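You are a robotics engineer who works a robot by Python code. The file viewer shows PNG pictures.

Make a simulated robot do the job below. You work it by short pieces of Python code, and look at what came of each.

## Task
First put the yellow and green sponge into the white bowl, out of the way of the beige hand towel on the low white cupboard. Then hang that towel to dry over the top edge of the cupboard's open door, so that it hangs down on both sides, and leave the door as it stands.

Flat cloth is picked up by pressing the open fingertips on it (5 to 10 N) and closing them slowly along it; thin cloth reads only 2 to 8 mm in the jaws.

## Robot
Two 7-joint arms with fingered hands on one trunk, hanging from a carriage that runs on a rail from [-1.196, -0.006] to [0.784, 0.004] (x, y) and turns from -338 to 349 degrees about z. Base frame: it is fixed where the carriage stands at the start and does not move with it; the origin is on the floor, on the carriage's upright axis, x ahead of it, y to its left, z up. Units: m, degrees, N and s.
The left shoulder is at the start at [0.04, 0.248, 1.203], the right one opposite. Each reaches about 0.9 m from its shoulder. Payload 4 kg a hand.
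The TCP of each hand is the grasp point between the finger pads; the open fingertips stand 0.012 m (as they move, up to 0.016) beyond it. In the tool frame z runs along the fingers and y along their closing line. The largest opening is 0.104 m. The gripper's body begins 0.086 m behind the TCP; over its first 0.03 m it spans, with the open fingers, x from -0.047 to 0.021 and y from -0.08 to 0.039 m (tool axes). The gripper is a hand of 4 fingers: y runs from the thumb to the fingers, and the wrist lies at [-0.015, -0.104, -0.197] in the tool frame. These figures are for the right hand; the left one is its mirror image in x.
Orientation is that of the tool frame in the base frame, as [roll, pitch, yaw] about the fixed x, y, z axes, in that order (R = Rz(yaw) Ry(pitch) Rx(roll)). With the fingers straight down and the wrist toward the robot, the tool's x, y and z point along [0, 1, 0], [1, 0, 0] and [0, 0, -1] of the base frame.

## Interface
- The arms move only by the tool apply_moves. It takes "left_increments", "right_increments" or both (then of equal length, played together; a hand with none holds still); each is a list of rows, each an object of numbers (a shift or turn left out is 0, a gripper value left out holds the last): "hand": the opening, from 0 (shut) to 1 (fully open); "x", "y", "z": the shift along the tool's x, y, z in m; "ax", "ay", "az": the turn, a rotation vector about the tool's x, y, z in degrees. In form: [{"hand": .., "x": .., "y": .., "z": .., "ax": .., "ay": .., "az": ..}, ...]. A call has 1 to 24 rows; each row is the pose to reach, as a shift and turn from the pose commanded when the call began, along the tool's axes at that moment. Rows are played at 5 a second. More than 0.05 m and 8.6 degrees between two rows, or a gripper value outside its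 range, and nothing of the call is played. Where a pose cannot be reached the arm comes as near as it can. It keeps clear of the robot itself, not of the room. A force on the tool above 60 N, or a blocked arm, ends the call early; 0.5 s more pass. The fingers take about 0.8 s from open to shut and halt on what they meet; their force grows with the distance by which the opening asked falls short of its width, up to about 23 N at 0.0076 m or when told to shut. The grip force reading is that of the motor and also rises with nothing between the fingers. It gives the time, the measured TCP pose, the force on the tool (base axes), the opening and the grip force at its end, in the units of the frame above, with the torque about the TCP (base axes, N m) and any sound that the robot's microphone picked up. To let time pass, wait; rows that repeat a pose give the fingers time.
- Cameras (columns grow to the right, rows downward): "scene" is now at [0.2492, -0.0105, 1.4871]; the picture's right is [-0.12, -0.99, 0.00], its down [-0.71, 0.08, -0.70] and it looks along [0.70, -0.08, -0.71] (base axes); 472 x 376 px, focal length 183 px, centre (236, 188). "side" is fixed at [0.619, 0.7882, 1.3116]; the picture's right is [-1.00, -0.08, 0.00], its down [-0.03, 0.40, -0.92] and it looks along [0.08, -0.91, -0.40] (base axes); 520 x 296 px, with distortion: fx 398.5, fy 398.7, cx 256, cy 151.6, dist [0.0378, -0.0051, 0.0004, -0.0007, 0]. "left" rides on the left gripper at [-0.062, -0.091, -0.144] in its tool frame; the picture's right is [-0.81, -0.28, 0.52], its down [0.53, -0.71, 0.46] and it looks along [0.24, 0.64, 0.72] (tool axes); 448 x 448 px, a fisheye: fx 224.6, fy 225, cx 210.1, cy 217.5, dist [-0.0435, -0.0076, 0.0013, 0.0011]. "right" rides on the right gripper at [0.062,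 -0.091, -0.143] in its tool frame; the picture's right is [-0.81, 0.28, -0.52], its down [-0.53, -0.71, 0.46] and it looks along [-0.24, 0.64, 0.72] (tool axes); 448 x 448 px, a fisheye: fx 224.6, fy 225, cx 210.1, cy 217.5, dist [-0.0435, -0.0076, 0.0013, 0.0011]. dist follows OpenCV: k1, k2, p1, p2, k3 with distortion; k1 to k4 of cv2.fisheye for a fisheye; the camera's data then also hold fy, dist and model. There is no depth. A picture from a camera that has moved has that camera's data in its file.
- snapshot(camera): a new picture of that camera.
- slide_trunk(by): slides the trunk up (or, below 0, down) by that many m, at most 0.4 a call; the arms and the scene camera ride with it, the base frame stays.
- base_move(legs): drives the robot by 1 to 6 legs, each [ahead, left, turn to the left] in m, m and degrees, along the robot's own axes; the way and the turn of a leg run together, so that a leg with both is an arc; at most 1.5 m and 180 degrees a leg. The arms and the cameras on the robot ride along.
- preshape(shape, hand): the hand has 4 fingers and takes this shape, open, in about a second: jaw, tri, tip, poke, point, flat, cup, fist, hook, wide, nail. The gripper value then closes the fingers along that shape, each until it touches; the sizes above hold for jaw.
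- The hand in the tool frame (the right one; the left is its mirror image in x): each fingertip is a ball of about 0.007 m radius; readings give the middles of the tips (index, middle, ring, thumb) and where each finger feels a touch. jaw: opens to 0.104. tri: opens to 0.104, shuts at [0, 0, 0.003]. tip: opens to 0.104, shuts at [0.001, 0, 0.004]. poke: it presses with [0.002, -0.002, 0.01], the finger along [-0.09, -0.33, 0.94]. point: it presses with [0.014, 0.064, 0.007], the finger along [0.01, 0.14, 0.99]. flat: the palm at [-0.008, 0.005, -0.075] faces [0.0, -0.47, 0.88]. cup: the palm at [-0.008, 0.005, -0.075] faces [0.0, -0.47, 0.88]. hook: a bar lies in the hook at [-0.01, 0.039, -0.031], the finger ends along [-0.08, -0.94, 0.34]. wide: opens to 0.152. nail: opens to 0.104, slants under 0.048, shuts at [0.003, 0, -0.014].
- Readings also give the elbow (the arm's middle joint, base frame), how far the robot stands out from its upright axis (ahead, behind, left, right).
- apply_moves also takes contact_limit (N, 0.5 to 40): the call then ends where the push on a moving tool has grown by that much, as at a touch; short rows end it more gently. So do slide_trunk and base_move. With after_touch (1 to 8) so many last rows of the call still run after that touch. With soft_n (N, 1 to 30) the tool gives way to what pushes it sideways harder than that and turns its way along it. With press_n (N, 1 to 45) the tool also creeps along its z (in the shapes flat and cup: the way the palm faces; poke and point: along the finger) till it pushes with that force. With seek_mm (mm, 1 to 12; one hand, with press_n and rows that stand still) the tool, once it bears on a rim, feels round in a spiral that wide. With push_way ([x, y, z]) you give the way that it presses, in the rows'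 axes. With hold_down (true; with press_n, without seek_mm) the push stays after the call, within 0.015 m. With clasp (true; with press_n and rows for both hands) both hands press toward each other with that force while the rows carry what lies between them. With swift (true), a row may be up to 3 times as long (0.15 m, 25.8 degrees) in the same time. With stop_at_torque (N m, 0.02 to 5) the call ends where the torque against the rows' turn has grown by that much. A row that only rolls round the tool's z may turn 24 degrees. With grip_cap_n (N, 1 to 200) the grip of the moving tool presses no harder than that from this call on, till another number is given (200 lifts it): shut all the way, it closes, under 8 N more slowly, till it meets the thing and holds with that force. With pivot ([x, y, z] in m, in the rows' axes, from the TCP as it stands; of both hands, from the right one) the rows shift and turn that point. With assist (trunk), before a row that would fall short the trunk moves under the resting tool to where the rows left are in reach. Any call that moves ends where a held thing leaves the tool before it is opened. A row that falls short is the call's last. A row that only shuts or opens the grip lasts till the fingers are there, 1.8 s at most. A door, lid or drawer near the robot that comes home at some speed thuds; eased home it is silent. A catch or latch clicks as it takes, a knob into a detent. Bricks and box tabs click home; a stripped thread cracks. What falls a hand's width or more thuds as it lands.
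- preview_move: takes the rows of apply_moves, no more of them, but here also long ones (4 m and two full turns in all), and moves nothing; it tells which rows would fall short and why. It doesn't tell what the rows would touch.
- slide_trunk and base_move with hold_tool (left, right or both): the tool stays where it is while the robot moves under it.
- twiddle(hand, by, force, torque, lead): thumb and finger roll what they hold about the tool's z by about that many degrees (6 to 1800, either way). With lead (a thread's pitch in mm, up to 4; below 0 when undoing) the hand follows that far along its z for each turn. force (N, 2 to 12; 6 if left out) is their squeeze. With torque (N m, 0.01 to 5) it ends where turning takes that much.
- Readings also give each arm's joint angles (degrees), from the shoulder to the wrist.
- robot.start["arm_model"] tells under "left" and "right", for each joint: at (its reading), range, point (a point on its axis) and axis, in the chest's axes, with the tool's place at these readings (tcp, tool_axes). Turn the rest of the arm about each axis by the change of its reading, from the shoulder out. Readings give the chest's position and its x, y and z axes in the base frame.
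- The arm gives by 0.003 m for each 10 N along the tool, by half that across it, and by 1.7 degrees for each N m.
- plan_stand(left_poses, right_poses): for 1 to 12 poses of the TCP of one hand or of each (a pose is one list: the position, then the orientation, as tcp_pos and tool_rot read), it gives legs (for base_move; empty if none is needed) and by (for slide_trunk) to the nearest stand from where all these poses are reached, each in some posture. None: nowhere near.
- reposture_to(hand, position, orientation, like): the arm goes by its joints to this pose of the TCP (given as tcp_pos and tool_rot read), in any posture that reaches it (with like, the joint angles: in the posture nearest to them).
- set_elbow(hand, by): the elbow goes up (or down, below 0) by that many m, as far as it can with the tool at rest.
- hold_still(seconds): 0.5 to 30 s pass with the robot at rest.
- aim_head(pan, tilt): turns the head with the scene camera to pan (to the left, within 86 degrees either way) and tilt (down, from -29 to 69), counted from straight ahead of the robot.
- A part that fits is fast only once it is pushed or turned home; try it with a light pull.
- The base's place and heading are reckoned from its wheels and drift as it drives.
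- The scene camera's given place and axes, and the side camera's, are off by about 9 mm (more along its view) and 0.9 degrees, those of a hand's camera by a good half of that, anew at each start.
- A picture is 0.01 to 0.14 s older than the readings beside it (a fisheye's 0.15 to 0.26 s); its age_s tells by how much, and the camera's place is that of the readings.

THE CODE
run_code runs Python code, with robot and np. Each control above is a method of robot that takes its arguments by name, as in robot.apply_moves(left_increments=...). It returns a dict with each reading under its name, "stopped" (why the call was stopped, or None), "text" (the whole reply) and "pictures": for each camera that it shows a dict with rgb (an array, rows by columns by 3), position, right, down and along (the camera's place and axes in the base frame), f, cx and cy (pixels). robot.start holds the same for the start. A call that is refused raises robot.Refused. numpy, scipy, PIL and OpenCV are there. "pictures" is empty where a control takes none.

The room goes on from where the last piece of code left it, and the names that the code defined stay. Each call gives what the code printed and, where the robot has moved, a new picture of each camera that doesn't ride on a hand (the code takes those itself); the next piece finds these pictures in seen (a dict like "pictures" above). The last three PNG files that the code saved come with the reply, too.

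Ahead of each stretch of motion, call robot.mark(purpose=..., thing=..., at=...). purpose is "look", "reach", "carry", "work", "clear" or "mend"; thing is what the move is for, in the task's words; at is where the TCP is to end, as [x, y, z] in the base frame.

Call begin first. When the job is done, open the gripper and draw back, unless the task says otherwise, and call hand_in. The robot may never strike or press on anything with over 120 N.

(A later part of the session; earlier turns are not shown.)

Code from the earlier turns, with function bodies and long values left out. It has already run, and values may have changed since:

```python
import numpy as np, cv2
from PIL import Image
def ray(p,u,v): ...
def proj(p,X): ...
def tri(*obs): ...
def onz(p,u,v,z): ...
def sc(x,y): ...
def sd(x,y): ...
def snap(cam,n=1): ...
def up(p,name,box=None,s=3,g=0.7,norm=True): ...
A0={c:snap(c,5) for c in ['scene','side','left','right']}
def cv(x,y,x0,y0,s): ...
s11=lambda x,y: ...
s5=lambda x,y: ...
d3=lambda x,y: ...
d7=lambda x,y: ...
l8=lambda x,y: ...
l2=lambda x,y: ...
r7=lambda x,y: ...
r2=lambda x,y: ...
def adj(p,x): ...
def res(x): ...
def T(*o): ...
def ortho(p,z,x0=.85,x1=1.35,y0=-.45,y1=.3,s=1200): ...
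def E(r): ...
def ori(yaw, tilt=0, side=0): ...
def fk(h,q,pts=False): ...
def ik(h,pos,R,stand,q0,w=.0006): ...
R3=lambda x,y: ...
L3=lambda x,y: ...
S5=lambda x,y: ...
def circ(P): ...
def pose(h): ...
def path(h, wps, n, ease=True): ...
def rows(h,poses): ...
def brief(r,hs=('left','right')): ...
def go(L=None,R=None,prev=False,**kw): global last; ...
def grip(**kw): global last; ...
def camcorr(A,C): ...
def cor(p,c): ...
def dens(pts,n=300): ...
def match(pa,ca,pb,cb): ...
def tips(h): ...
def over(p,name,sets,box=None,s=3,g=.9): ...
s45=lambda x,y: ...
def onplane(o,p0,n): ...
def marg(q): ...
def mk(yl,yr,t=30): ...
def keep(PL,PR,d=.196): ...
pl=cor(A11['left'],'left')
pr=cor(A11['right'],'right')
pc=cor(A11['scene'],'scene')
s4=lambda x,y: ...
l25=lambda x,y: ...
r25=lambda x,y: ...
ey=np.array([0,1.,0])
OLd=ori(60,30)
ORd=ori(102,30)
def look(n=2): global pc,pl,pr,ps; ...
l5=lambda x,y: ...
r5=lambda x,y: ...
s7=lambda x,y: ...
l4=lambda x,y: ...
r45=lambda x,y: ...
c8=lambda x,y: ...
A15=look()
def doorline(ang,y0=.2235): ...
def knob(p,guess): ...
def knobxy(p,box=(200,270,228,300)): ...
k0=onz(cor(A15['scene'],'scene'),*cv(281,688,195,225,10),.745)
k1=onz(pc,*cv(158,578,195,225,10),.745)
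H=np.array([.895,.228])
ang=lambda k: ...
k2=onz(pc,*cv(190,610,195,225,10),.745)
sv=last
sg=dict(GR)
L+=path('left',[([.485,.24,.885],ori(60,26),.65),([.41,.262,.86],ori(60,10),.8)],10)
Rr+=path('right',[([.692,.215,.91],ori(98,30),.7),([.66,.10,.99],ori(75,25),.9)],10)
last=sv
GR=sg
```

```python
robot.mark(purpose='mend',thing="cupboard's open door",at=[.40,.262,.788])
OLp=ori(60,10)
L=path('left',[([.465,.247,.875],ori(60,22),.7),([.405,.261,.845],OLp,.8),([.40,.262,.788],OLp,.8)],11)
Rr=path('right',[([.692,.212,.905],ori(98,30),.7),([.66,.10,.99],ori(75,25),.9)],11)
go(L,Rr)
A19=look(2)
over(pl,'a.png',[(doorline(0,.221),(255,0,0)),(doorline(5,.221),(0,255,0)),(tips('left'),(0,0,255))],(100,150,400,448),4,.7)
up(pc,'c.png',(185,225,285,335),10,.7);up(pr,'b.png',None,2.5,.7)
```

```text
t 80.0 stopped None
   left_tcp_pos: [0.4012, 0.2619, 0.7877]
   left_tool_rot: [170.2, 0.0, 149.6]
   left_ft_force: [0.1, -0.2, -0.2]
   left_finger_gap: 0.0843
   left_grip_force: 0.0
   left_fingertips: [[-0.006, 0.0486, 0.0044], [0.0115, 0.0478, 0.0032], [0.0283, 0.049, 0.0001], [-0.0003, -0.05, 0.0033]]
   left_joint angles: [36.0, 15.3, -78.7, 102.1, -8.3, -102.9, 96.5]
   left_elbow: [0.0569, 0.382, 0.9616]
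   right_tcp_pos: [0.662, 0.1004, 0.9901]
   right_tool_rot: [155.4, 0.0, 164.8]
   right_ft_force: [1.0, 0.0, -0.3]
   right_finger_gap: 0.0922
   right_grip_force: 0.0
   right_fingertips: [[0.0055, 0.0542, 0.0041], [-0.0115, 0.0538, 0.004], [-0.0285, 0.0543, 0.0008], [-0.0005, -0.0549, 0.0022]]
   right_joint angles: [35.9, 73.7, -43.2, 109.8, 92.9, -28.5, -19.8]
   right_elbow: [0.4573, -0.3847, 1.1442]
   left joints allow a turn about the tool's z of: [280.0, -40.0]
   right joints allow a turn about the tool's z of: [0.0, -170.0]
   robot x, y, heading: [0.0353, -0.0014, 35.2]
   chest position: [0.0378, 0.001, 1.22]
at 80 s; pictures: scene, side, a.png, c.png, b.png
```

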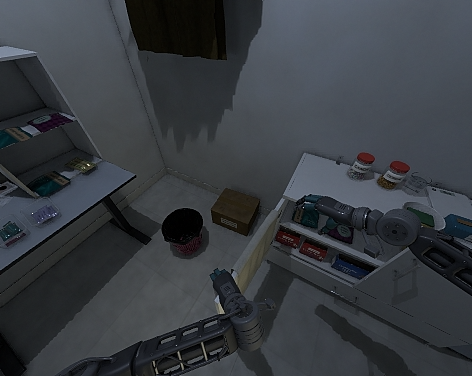

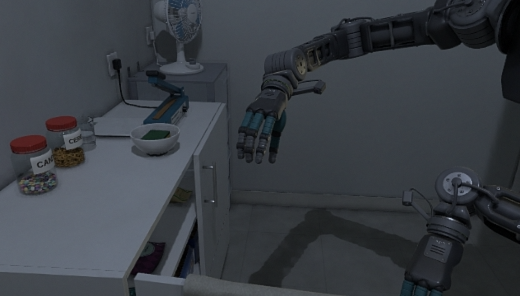

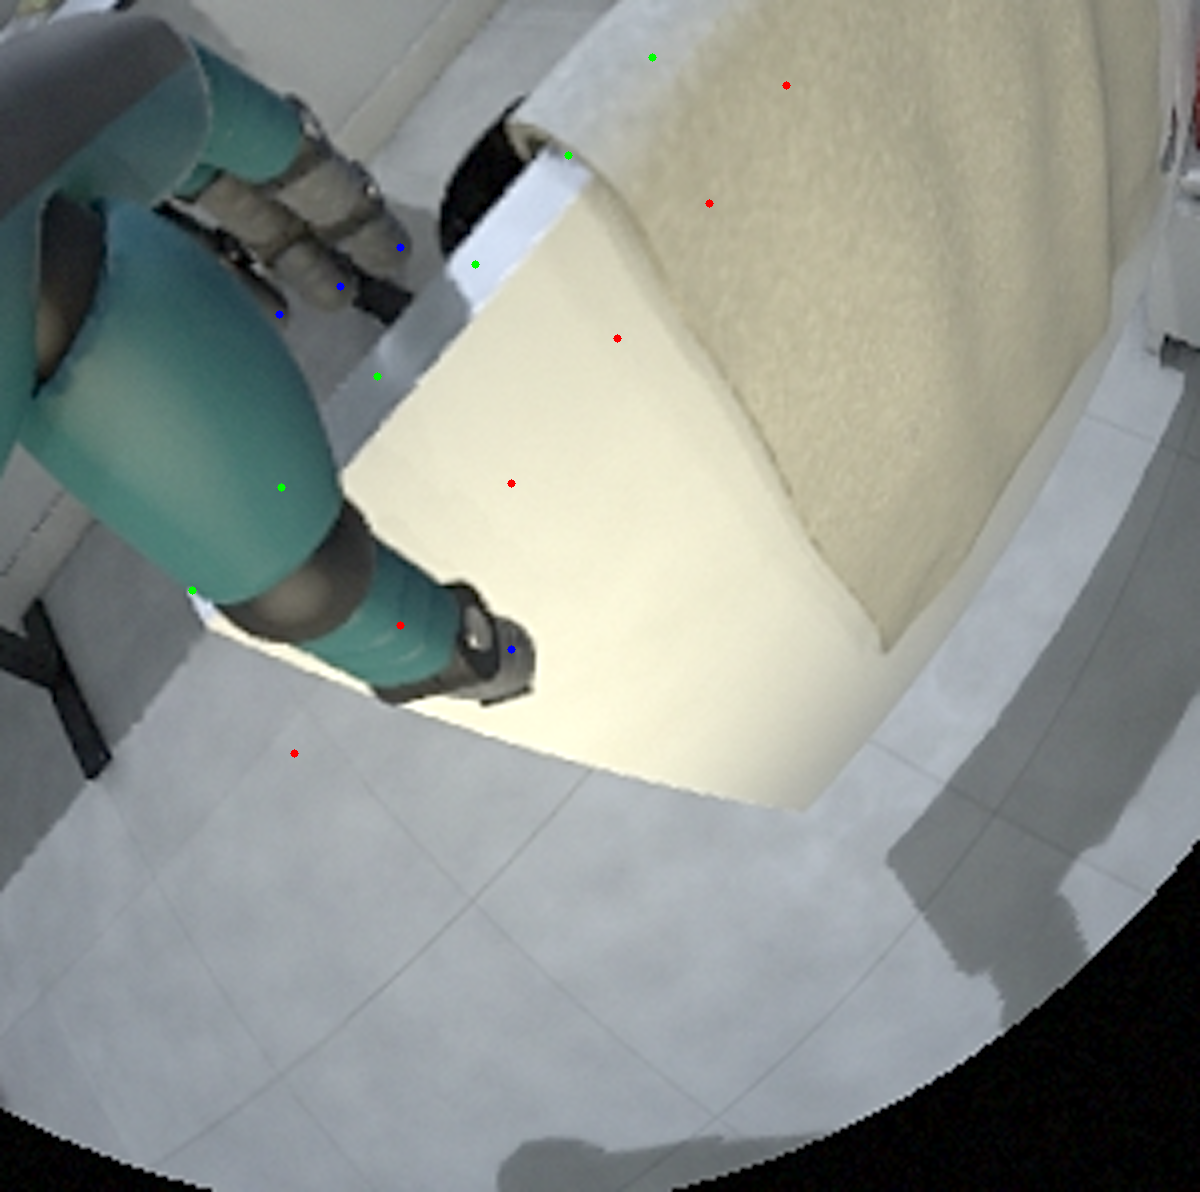

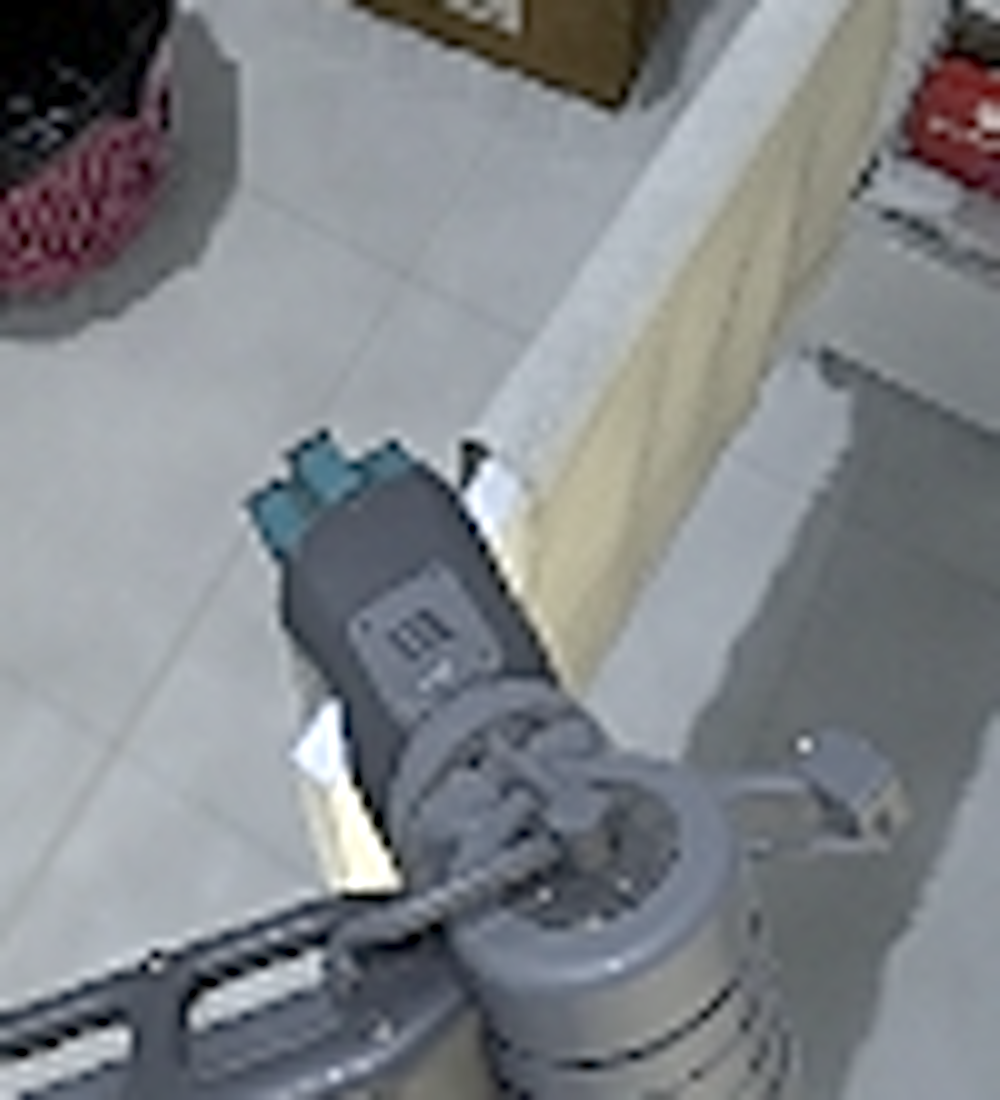

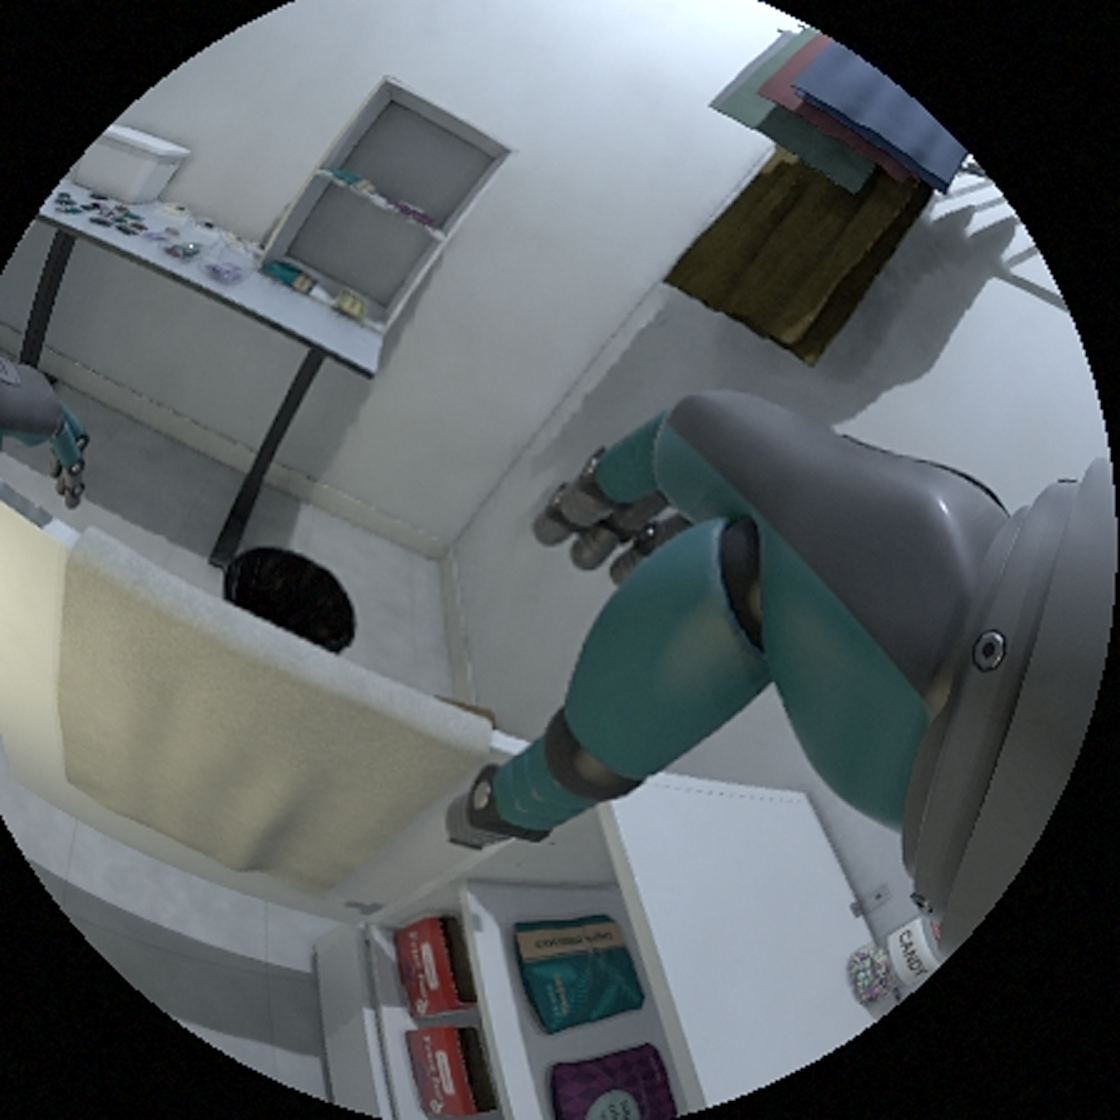

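```python
print(tips('left').round(4))
ys=[.254,.246,.241]+list(.241-.040*np.sin(np.linspace(0,np.pi/2*.85,18)[1:])/np.sin(np.pi/2*.85))
print(np.round(ys,4))
robot.mark(purpose='mend',thing="cupboard's open door",at=[.40,.201,.788])
go([([.401,y,.788],OLp,.8) for y in ys])
A20=look(3)
over(pl,'a.png',[(doorline(0,.221),(255,0,0)),(doorline(5,.221),(0,255,0)),(tips('left'),(0,0,255))],(100,150,400,448),4,.7)
def st(ps_,box,s):
    o=[]
    for p in ps_:
        up(p,'t.png',box,s,.8,False);o.append(np.array(Image.open('t.png')))
    return o
Image.fromarray(np.vstack(st([A0['side'],A15['side'],A20['side']],(330,255,460,296),9))).save('b.png')
Image.fromarray(np.hstack(st([A15['scene'],A20['scene']],(205,255,265,325),10))).save('c.png')
```

```text
[[0.431  0.3008 0.7916]
 [0.4154 0.3088 0.7927]
 [0.4012 0.3179 0.7959]
 [0.3768 0.2197 0.7759]]
[0.254  0.246  0.241  0.2378 0.2346 0.2314 0.2283 0.2253 0.2223 0.2195
 0.2168 0.2143 0.2119 0.2097 0.2077 0.2059 0.2043 0.203  0.2019 0.201 ]
t 84.3 stopped None
   left_tcp_pos: [0.4004, 0.2, 0.7885]
   left_tool_rot: [170.2, 0.1, 150.1]
   left_ft_force: [-0.1, 0.7, 0.0]
   left_finger_gap: 0.0843
   left_grip_force: 0.1
   left_fingertips: [[-0.006, 0.0486, 0.0044], [0.0115, 0.0478, 0.0032], [0.0283, 0.049, 0.0001], [-0.0003, -0.05, 0.0033]]
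   left_joint angles: [34.6, 7.5, -81.6, 99.0, -10.9, -108.0, 98.9]
   left_elbow: [0.0767, 0.344, 0.952]
   left joints allow a turn about the tool's z of: [290.0, -20.0]
   robot x, y, heading: [0.0353, -0.0014, 35.2]
   chest position: [0.0367, -0.0001, 1.2183]
at 84 s; pictures: scene, side, b.png, t.png, c.png
```

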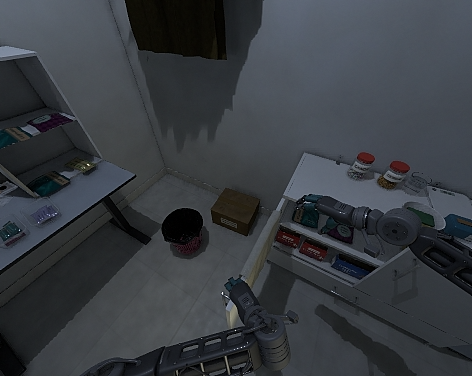

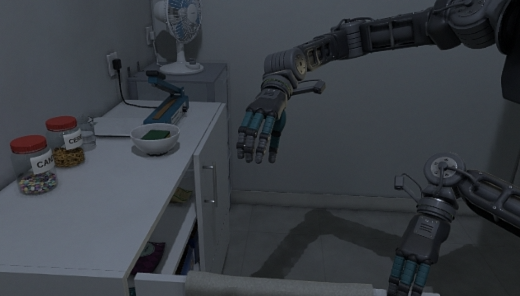

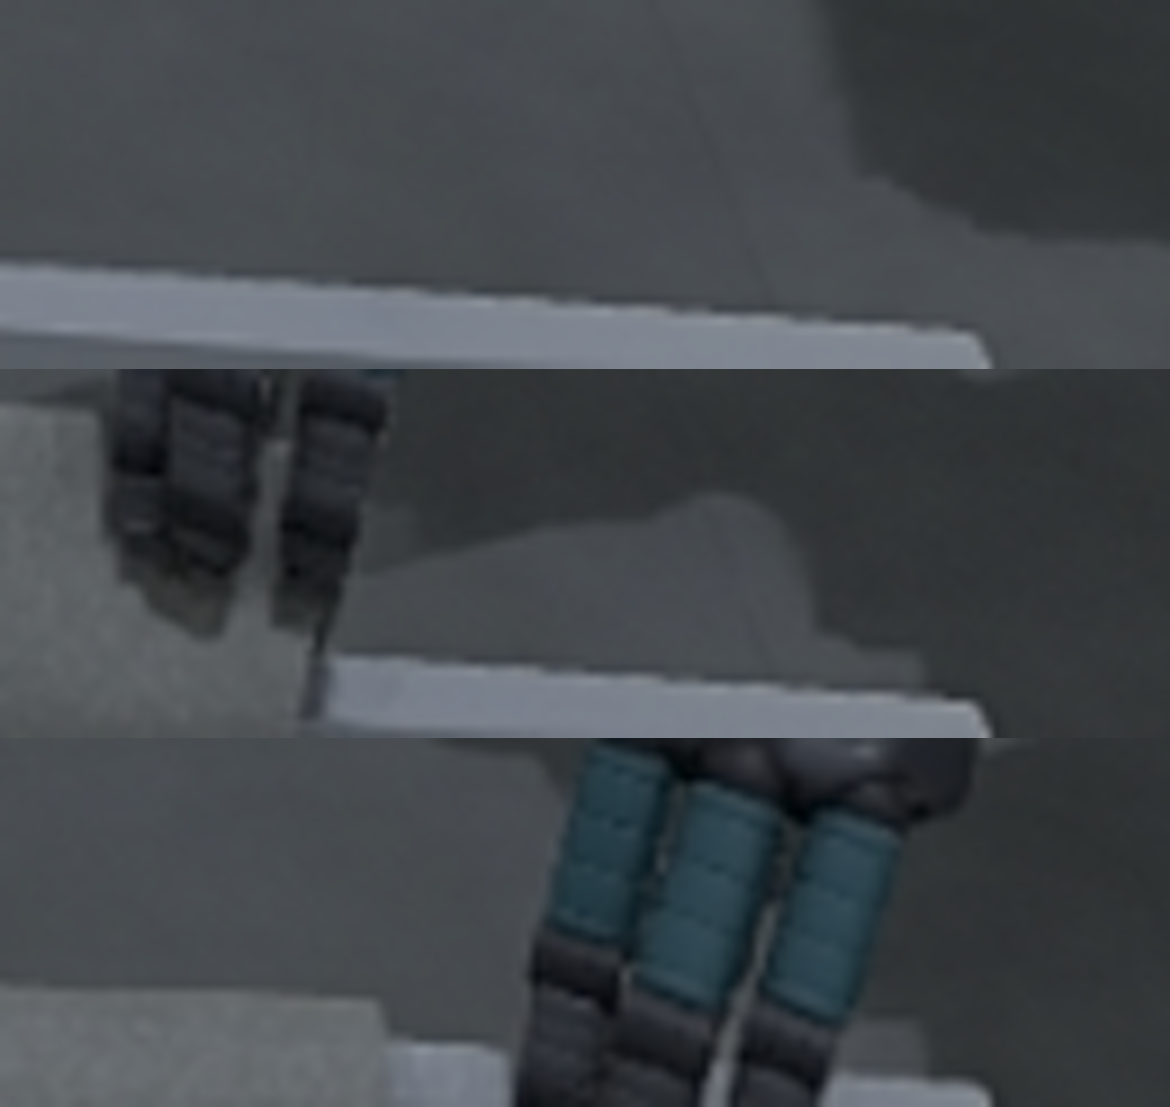

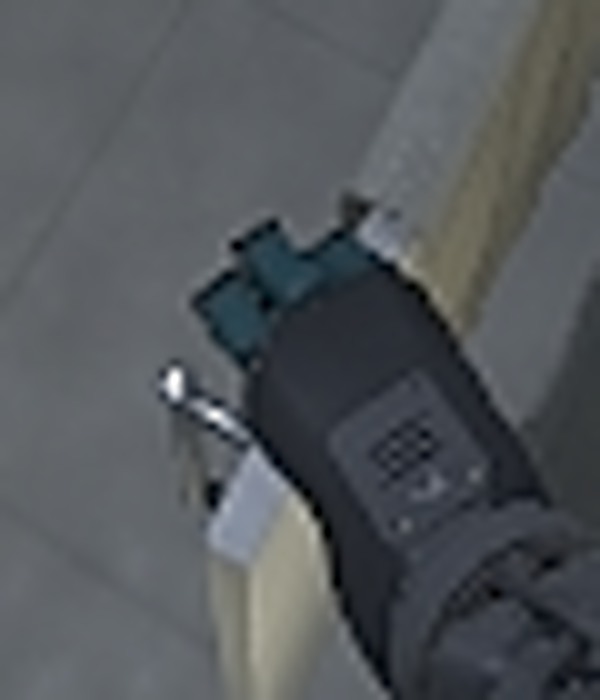

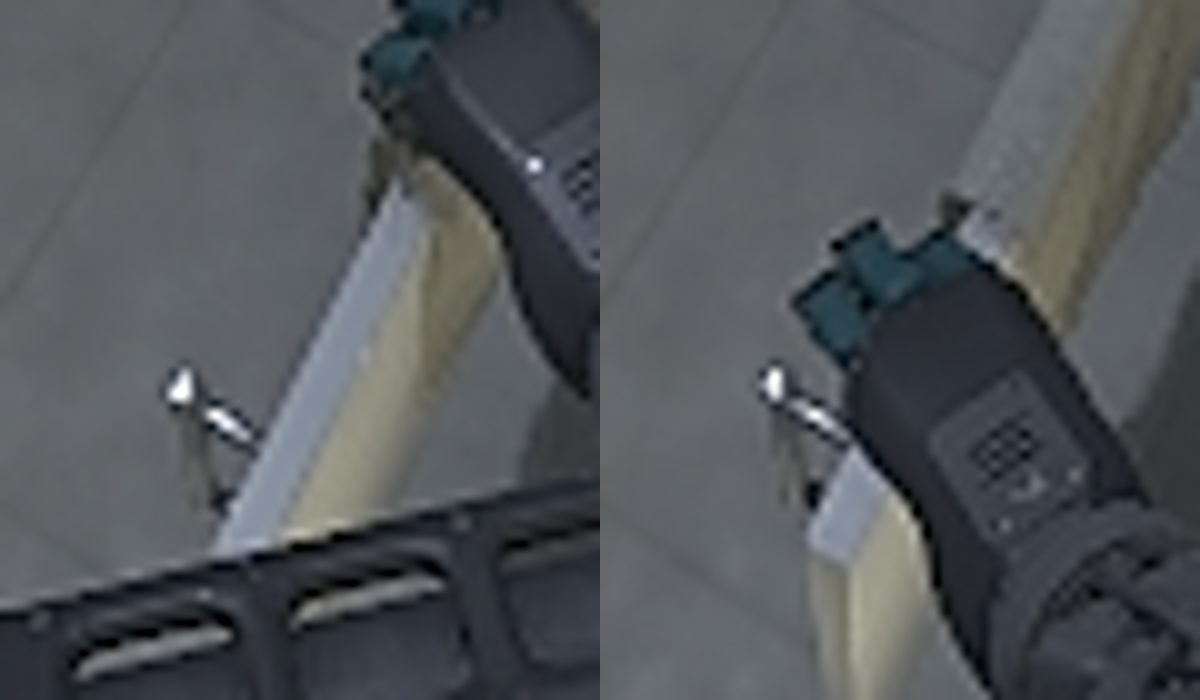

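```python
robot.mark(purpose='clear',thing="cupboard's open door",at=[.39,.42,.99])
L=[([.401,.208,.79],OLp,.8),([.401,.216,.803],OLp,.8),([.401,.22,.828],OLp,.8)]
sv=last;last=dict(sv);last['left_tcp_pos']=L[-1][0]
L+=path('left',[([.40,.245,.89],ori(56,10),.9),([.39,.42,.99],ori(30,5),1)],9,ease=False)
last=sv
go(L)
A21=look(3)
up(pl,'a.png',None,3,.7);up(pr,'b.png',(0,170,300,448),4,.7)
im=np.vstack(st([A0['side'],A21['side']],(0,100,460,296),3));Image.fromarray(im).save('c.png')
```

```text
t 87.2 stopped None
   left_tcp_pos: [0.389, 0.4214, 0.99]
   left_tool_rot: [174.8, -0.3, 119.9]
   left_ft_force: [-1.1, 0.1, -0.1]
   left_finger_gap: 0.0987
   left_grip_force: 0.0
   left_fingertips: [[-0.0065, 0.0594, 0.003], [0.0111, 0.0589, 0.0043], [0.0265, 0.0588, -0.0003], [-0.0006, -0.0589, 0.0015]]
   left_joint angles: [47.4, 43.2, -50.2, 122.1, 32.4, -86.8, 52.8]
   left_elbow: [-0.0281, 0.5057, 1.0629]
   left joints allow a turn about the tool's z of: [220.0, -40.0]
   robot x, y, heading: [0.0353, -0.0014, 35.2]
   chest position: [0.038, -0.001, 1.2195]
at 87 s; pictures: scene, side, b.png, t.png, c.png
```

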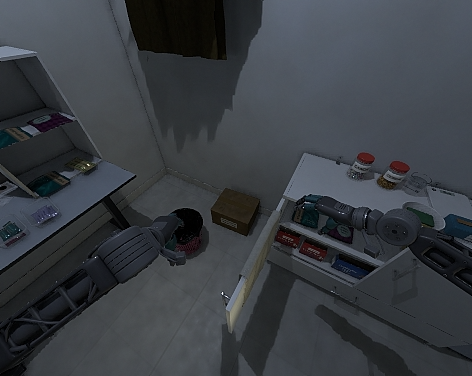

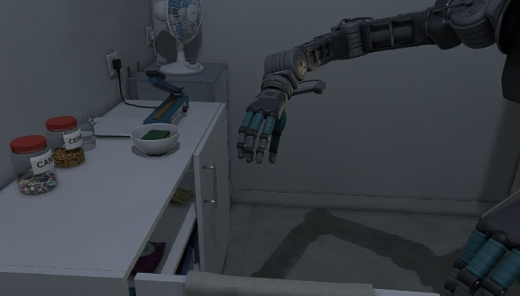

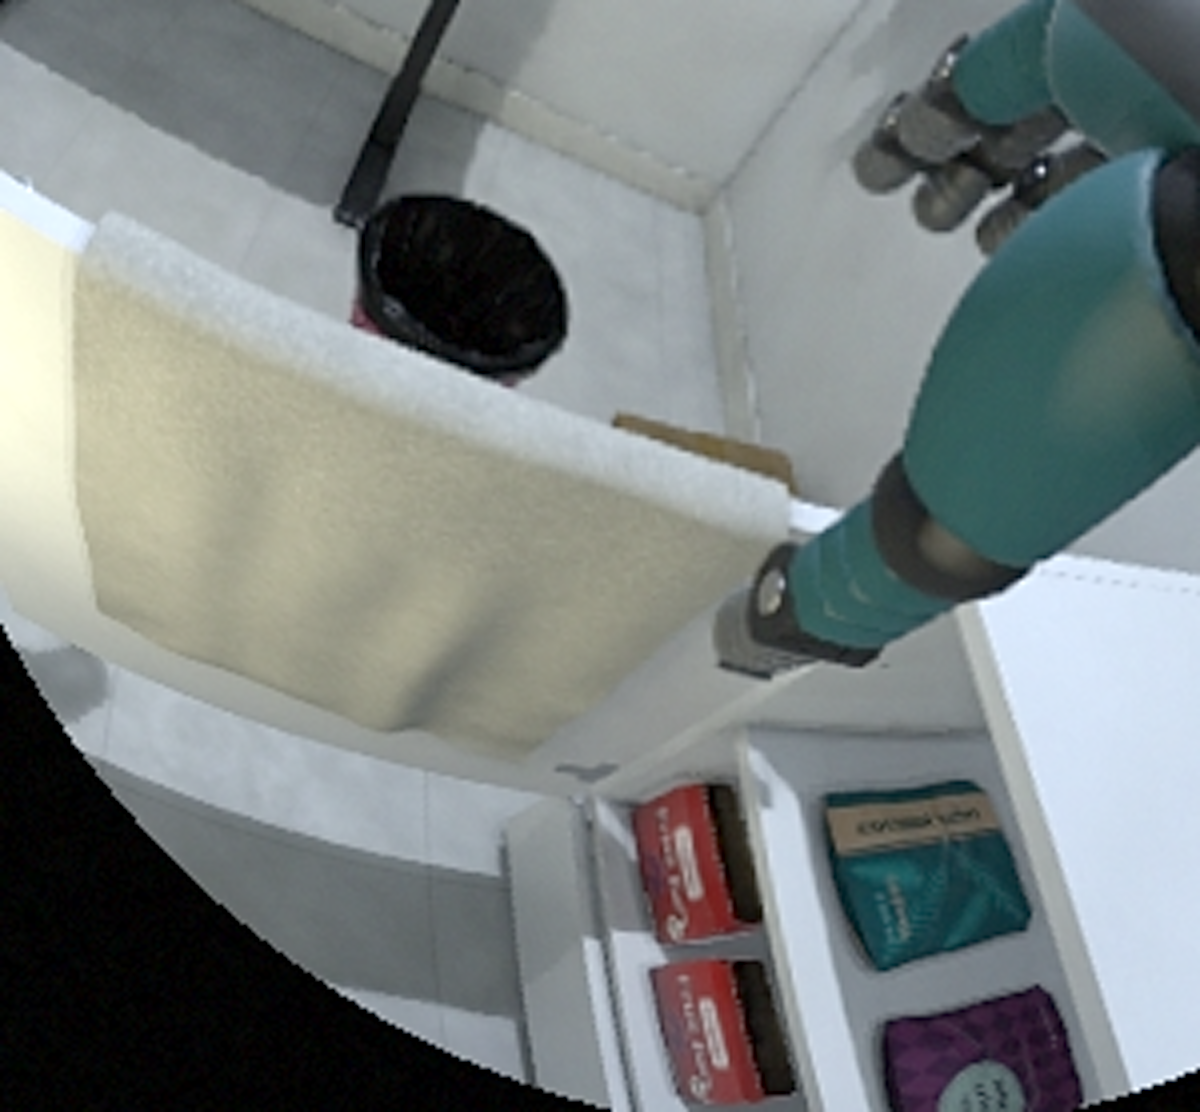

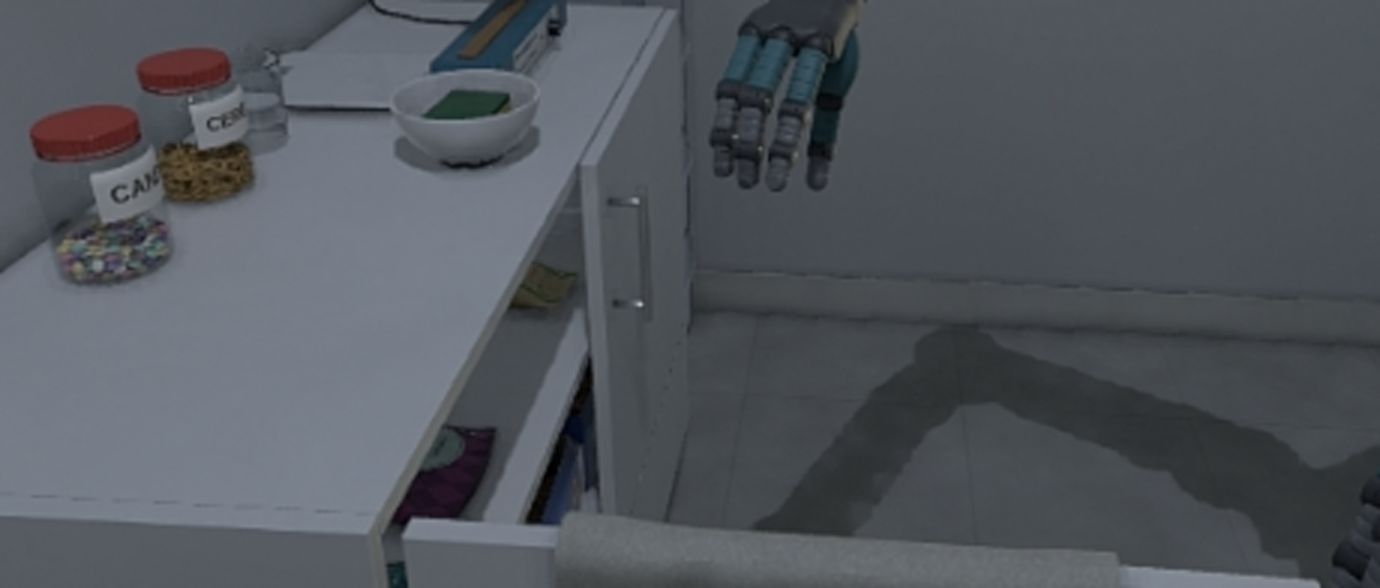

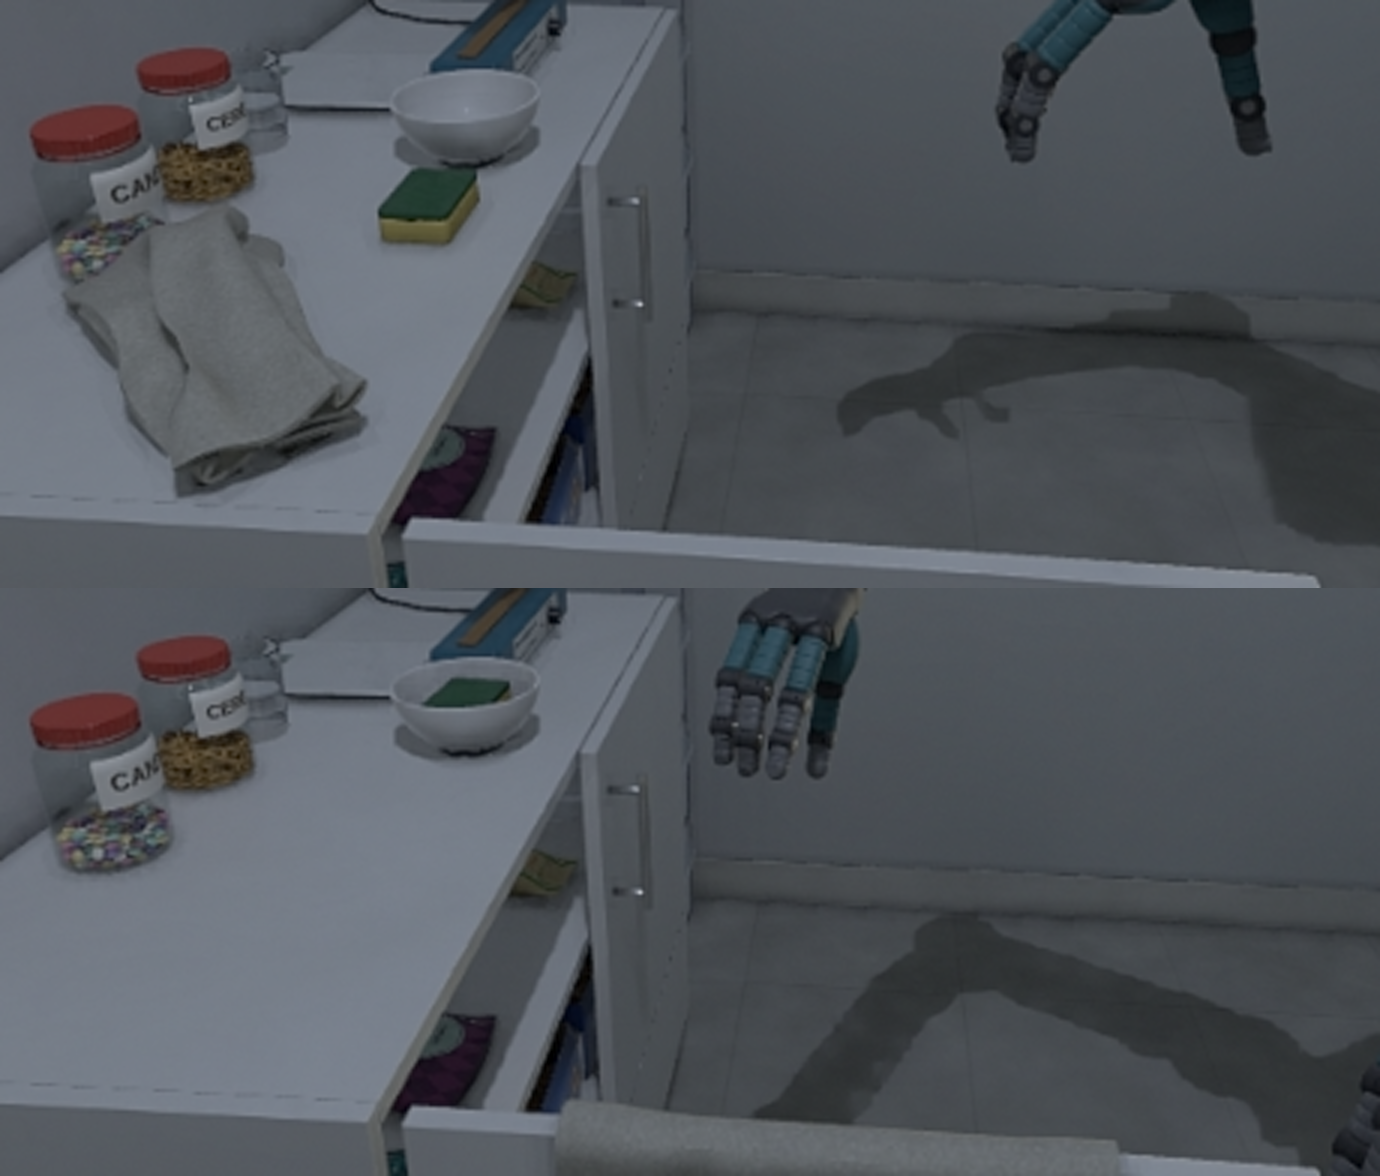

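```python
up(pl,'a.png',None,3,.7)
for o in[(pr,)+cv(100,608,0,170,4),(pr,)+cv(525,753,0,170,4)]:print('near hem',onplane(o,np.array([0,.205,0]),ey))
over(pl,'b.png',[(np.array([[x,.24,z] for x in(.47,.8) for z in(.8,.7,.6,.5)]),(255,0,0))],(230,150,448,400),5,.7)
```

```text
near hem [0.45  0.205 0.434]
near hem [0.798 0.205 0.42 ]
at 87 s; pictures: a.png, b.png
```

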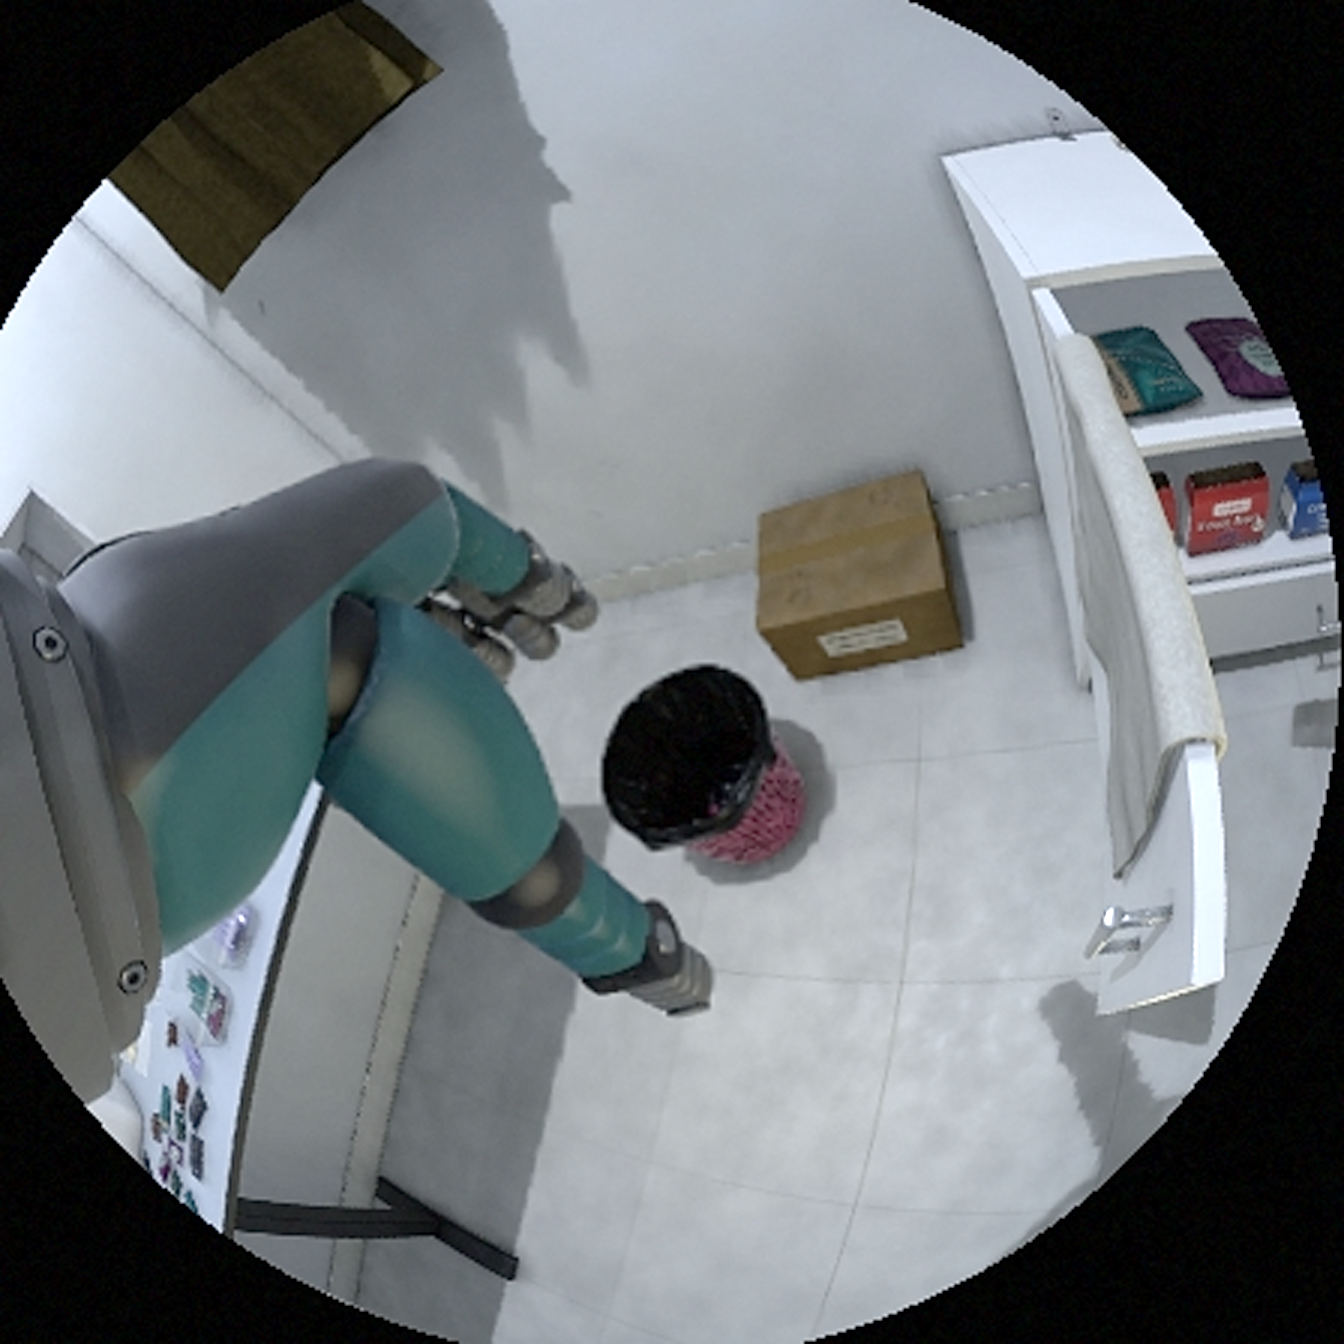

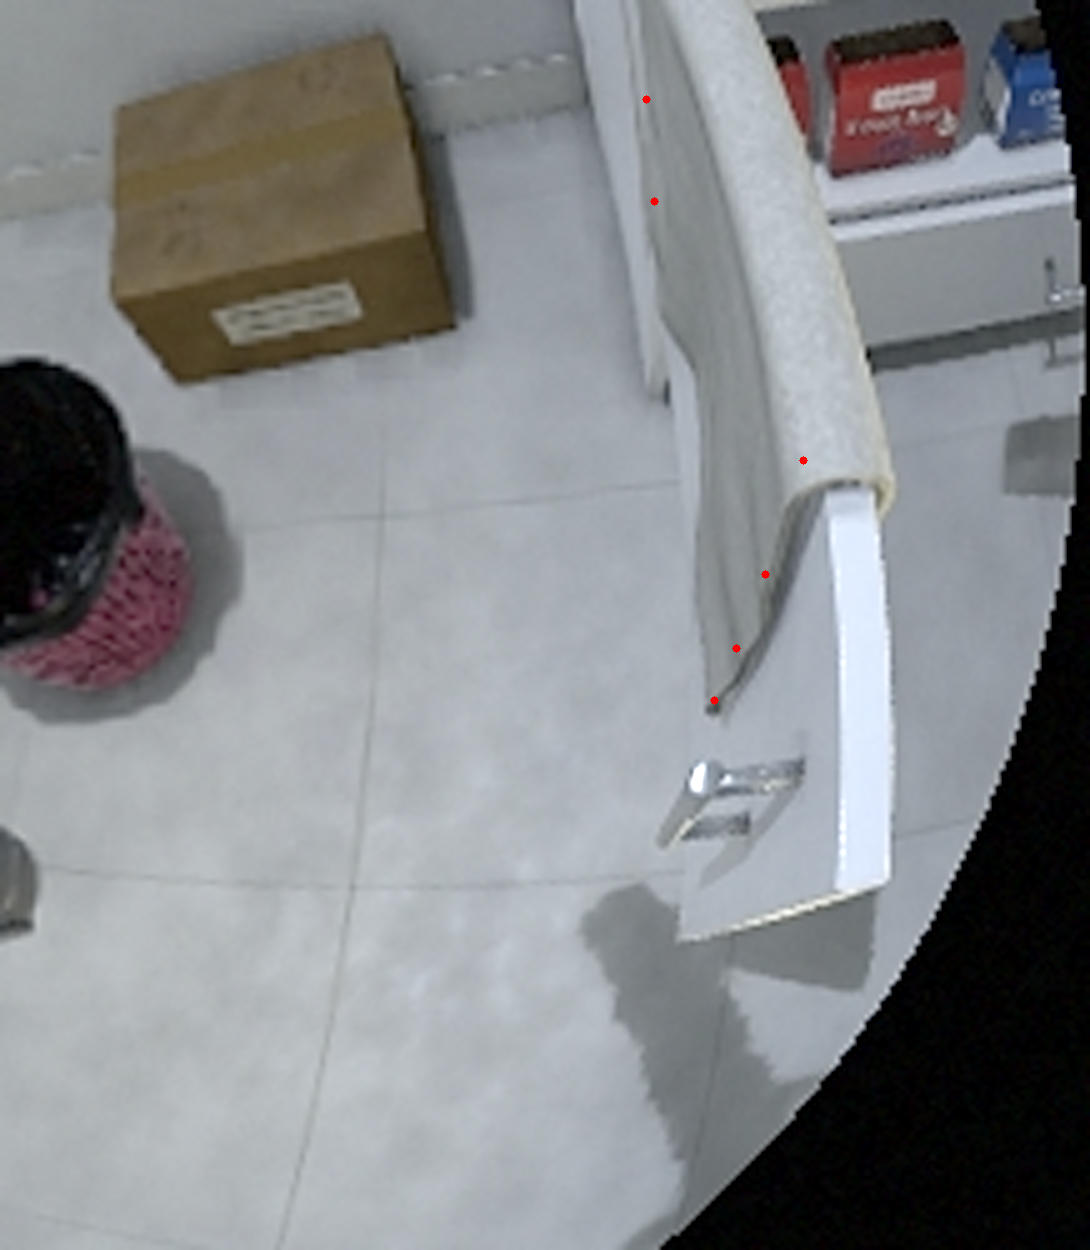

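Request:
hand_in()

```text
Handed in.
```

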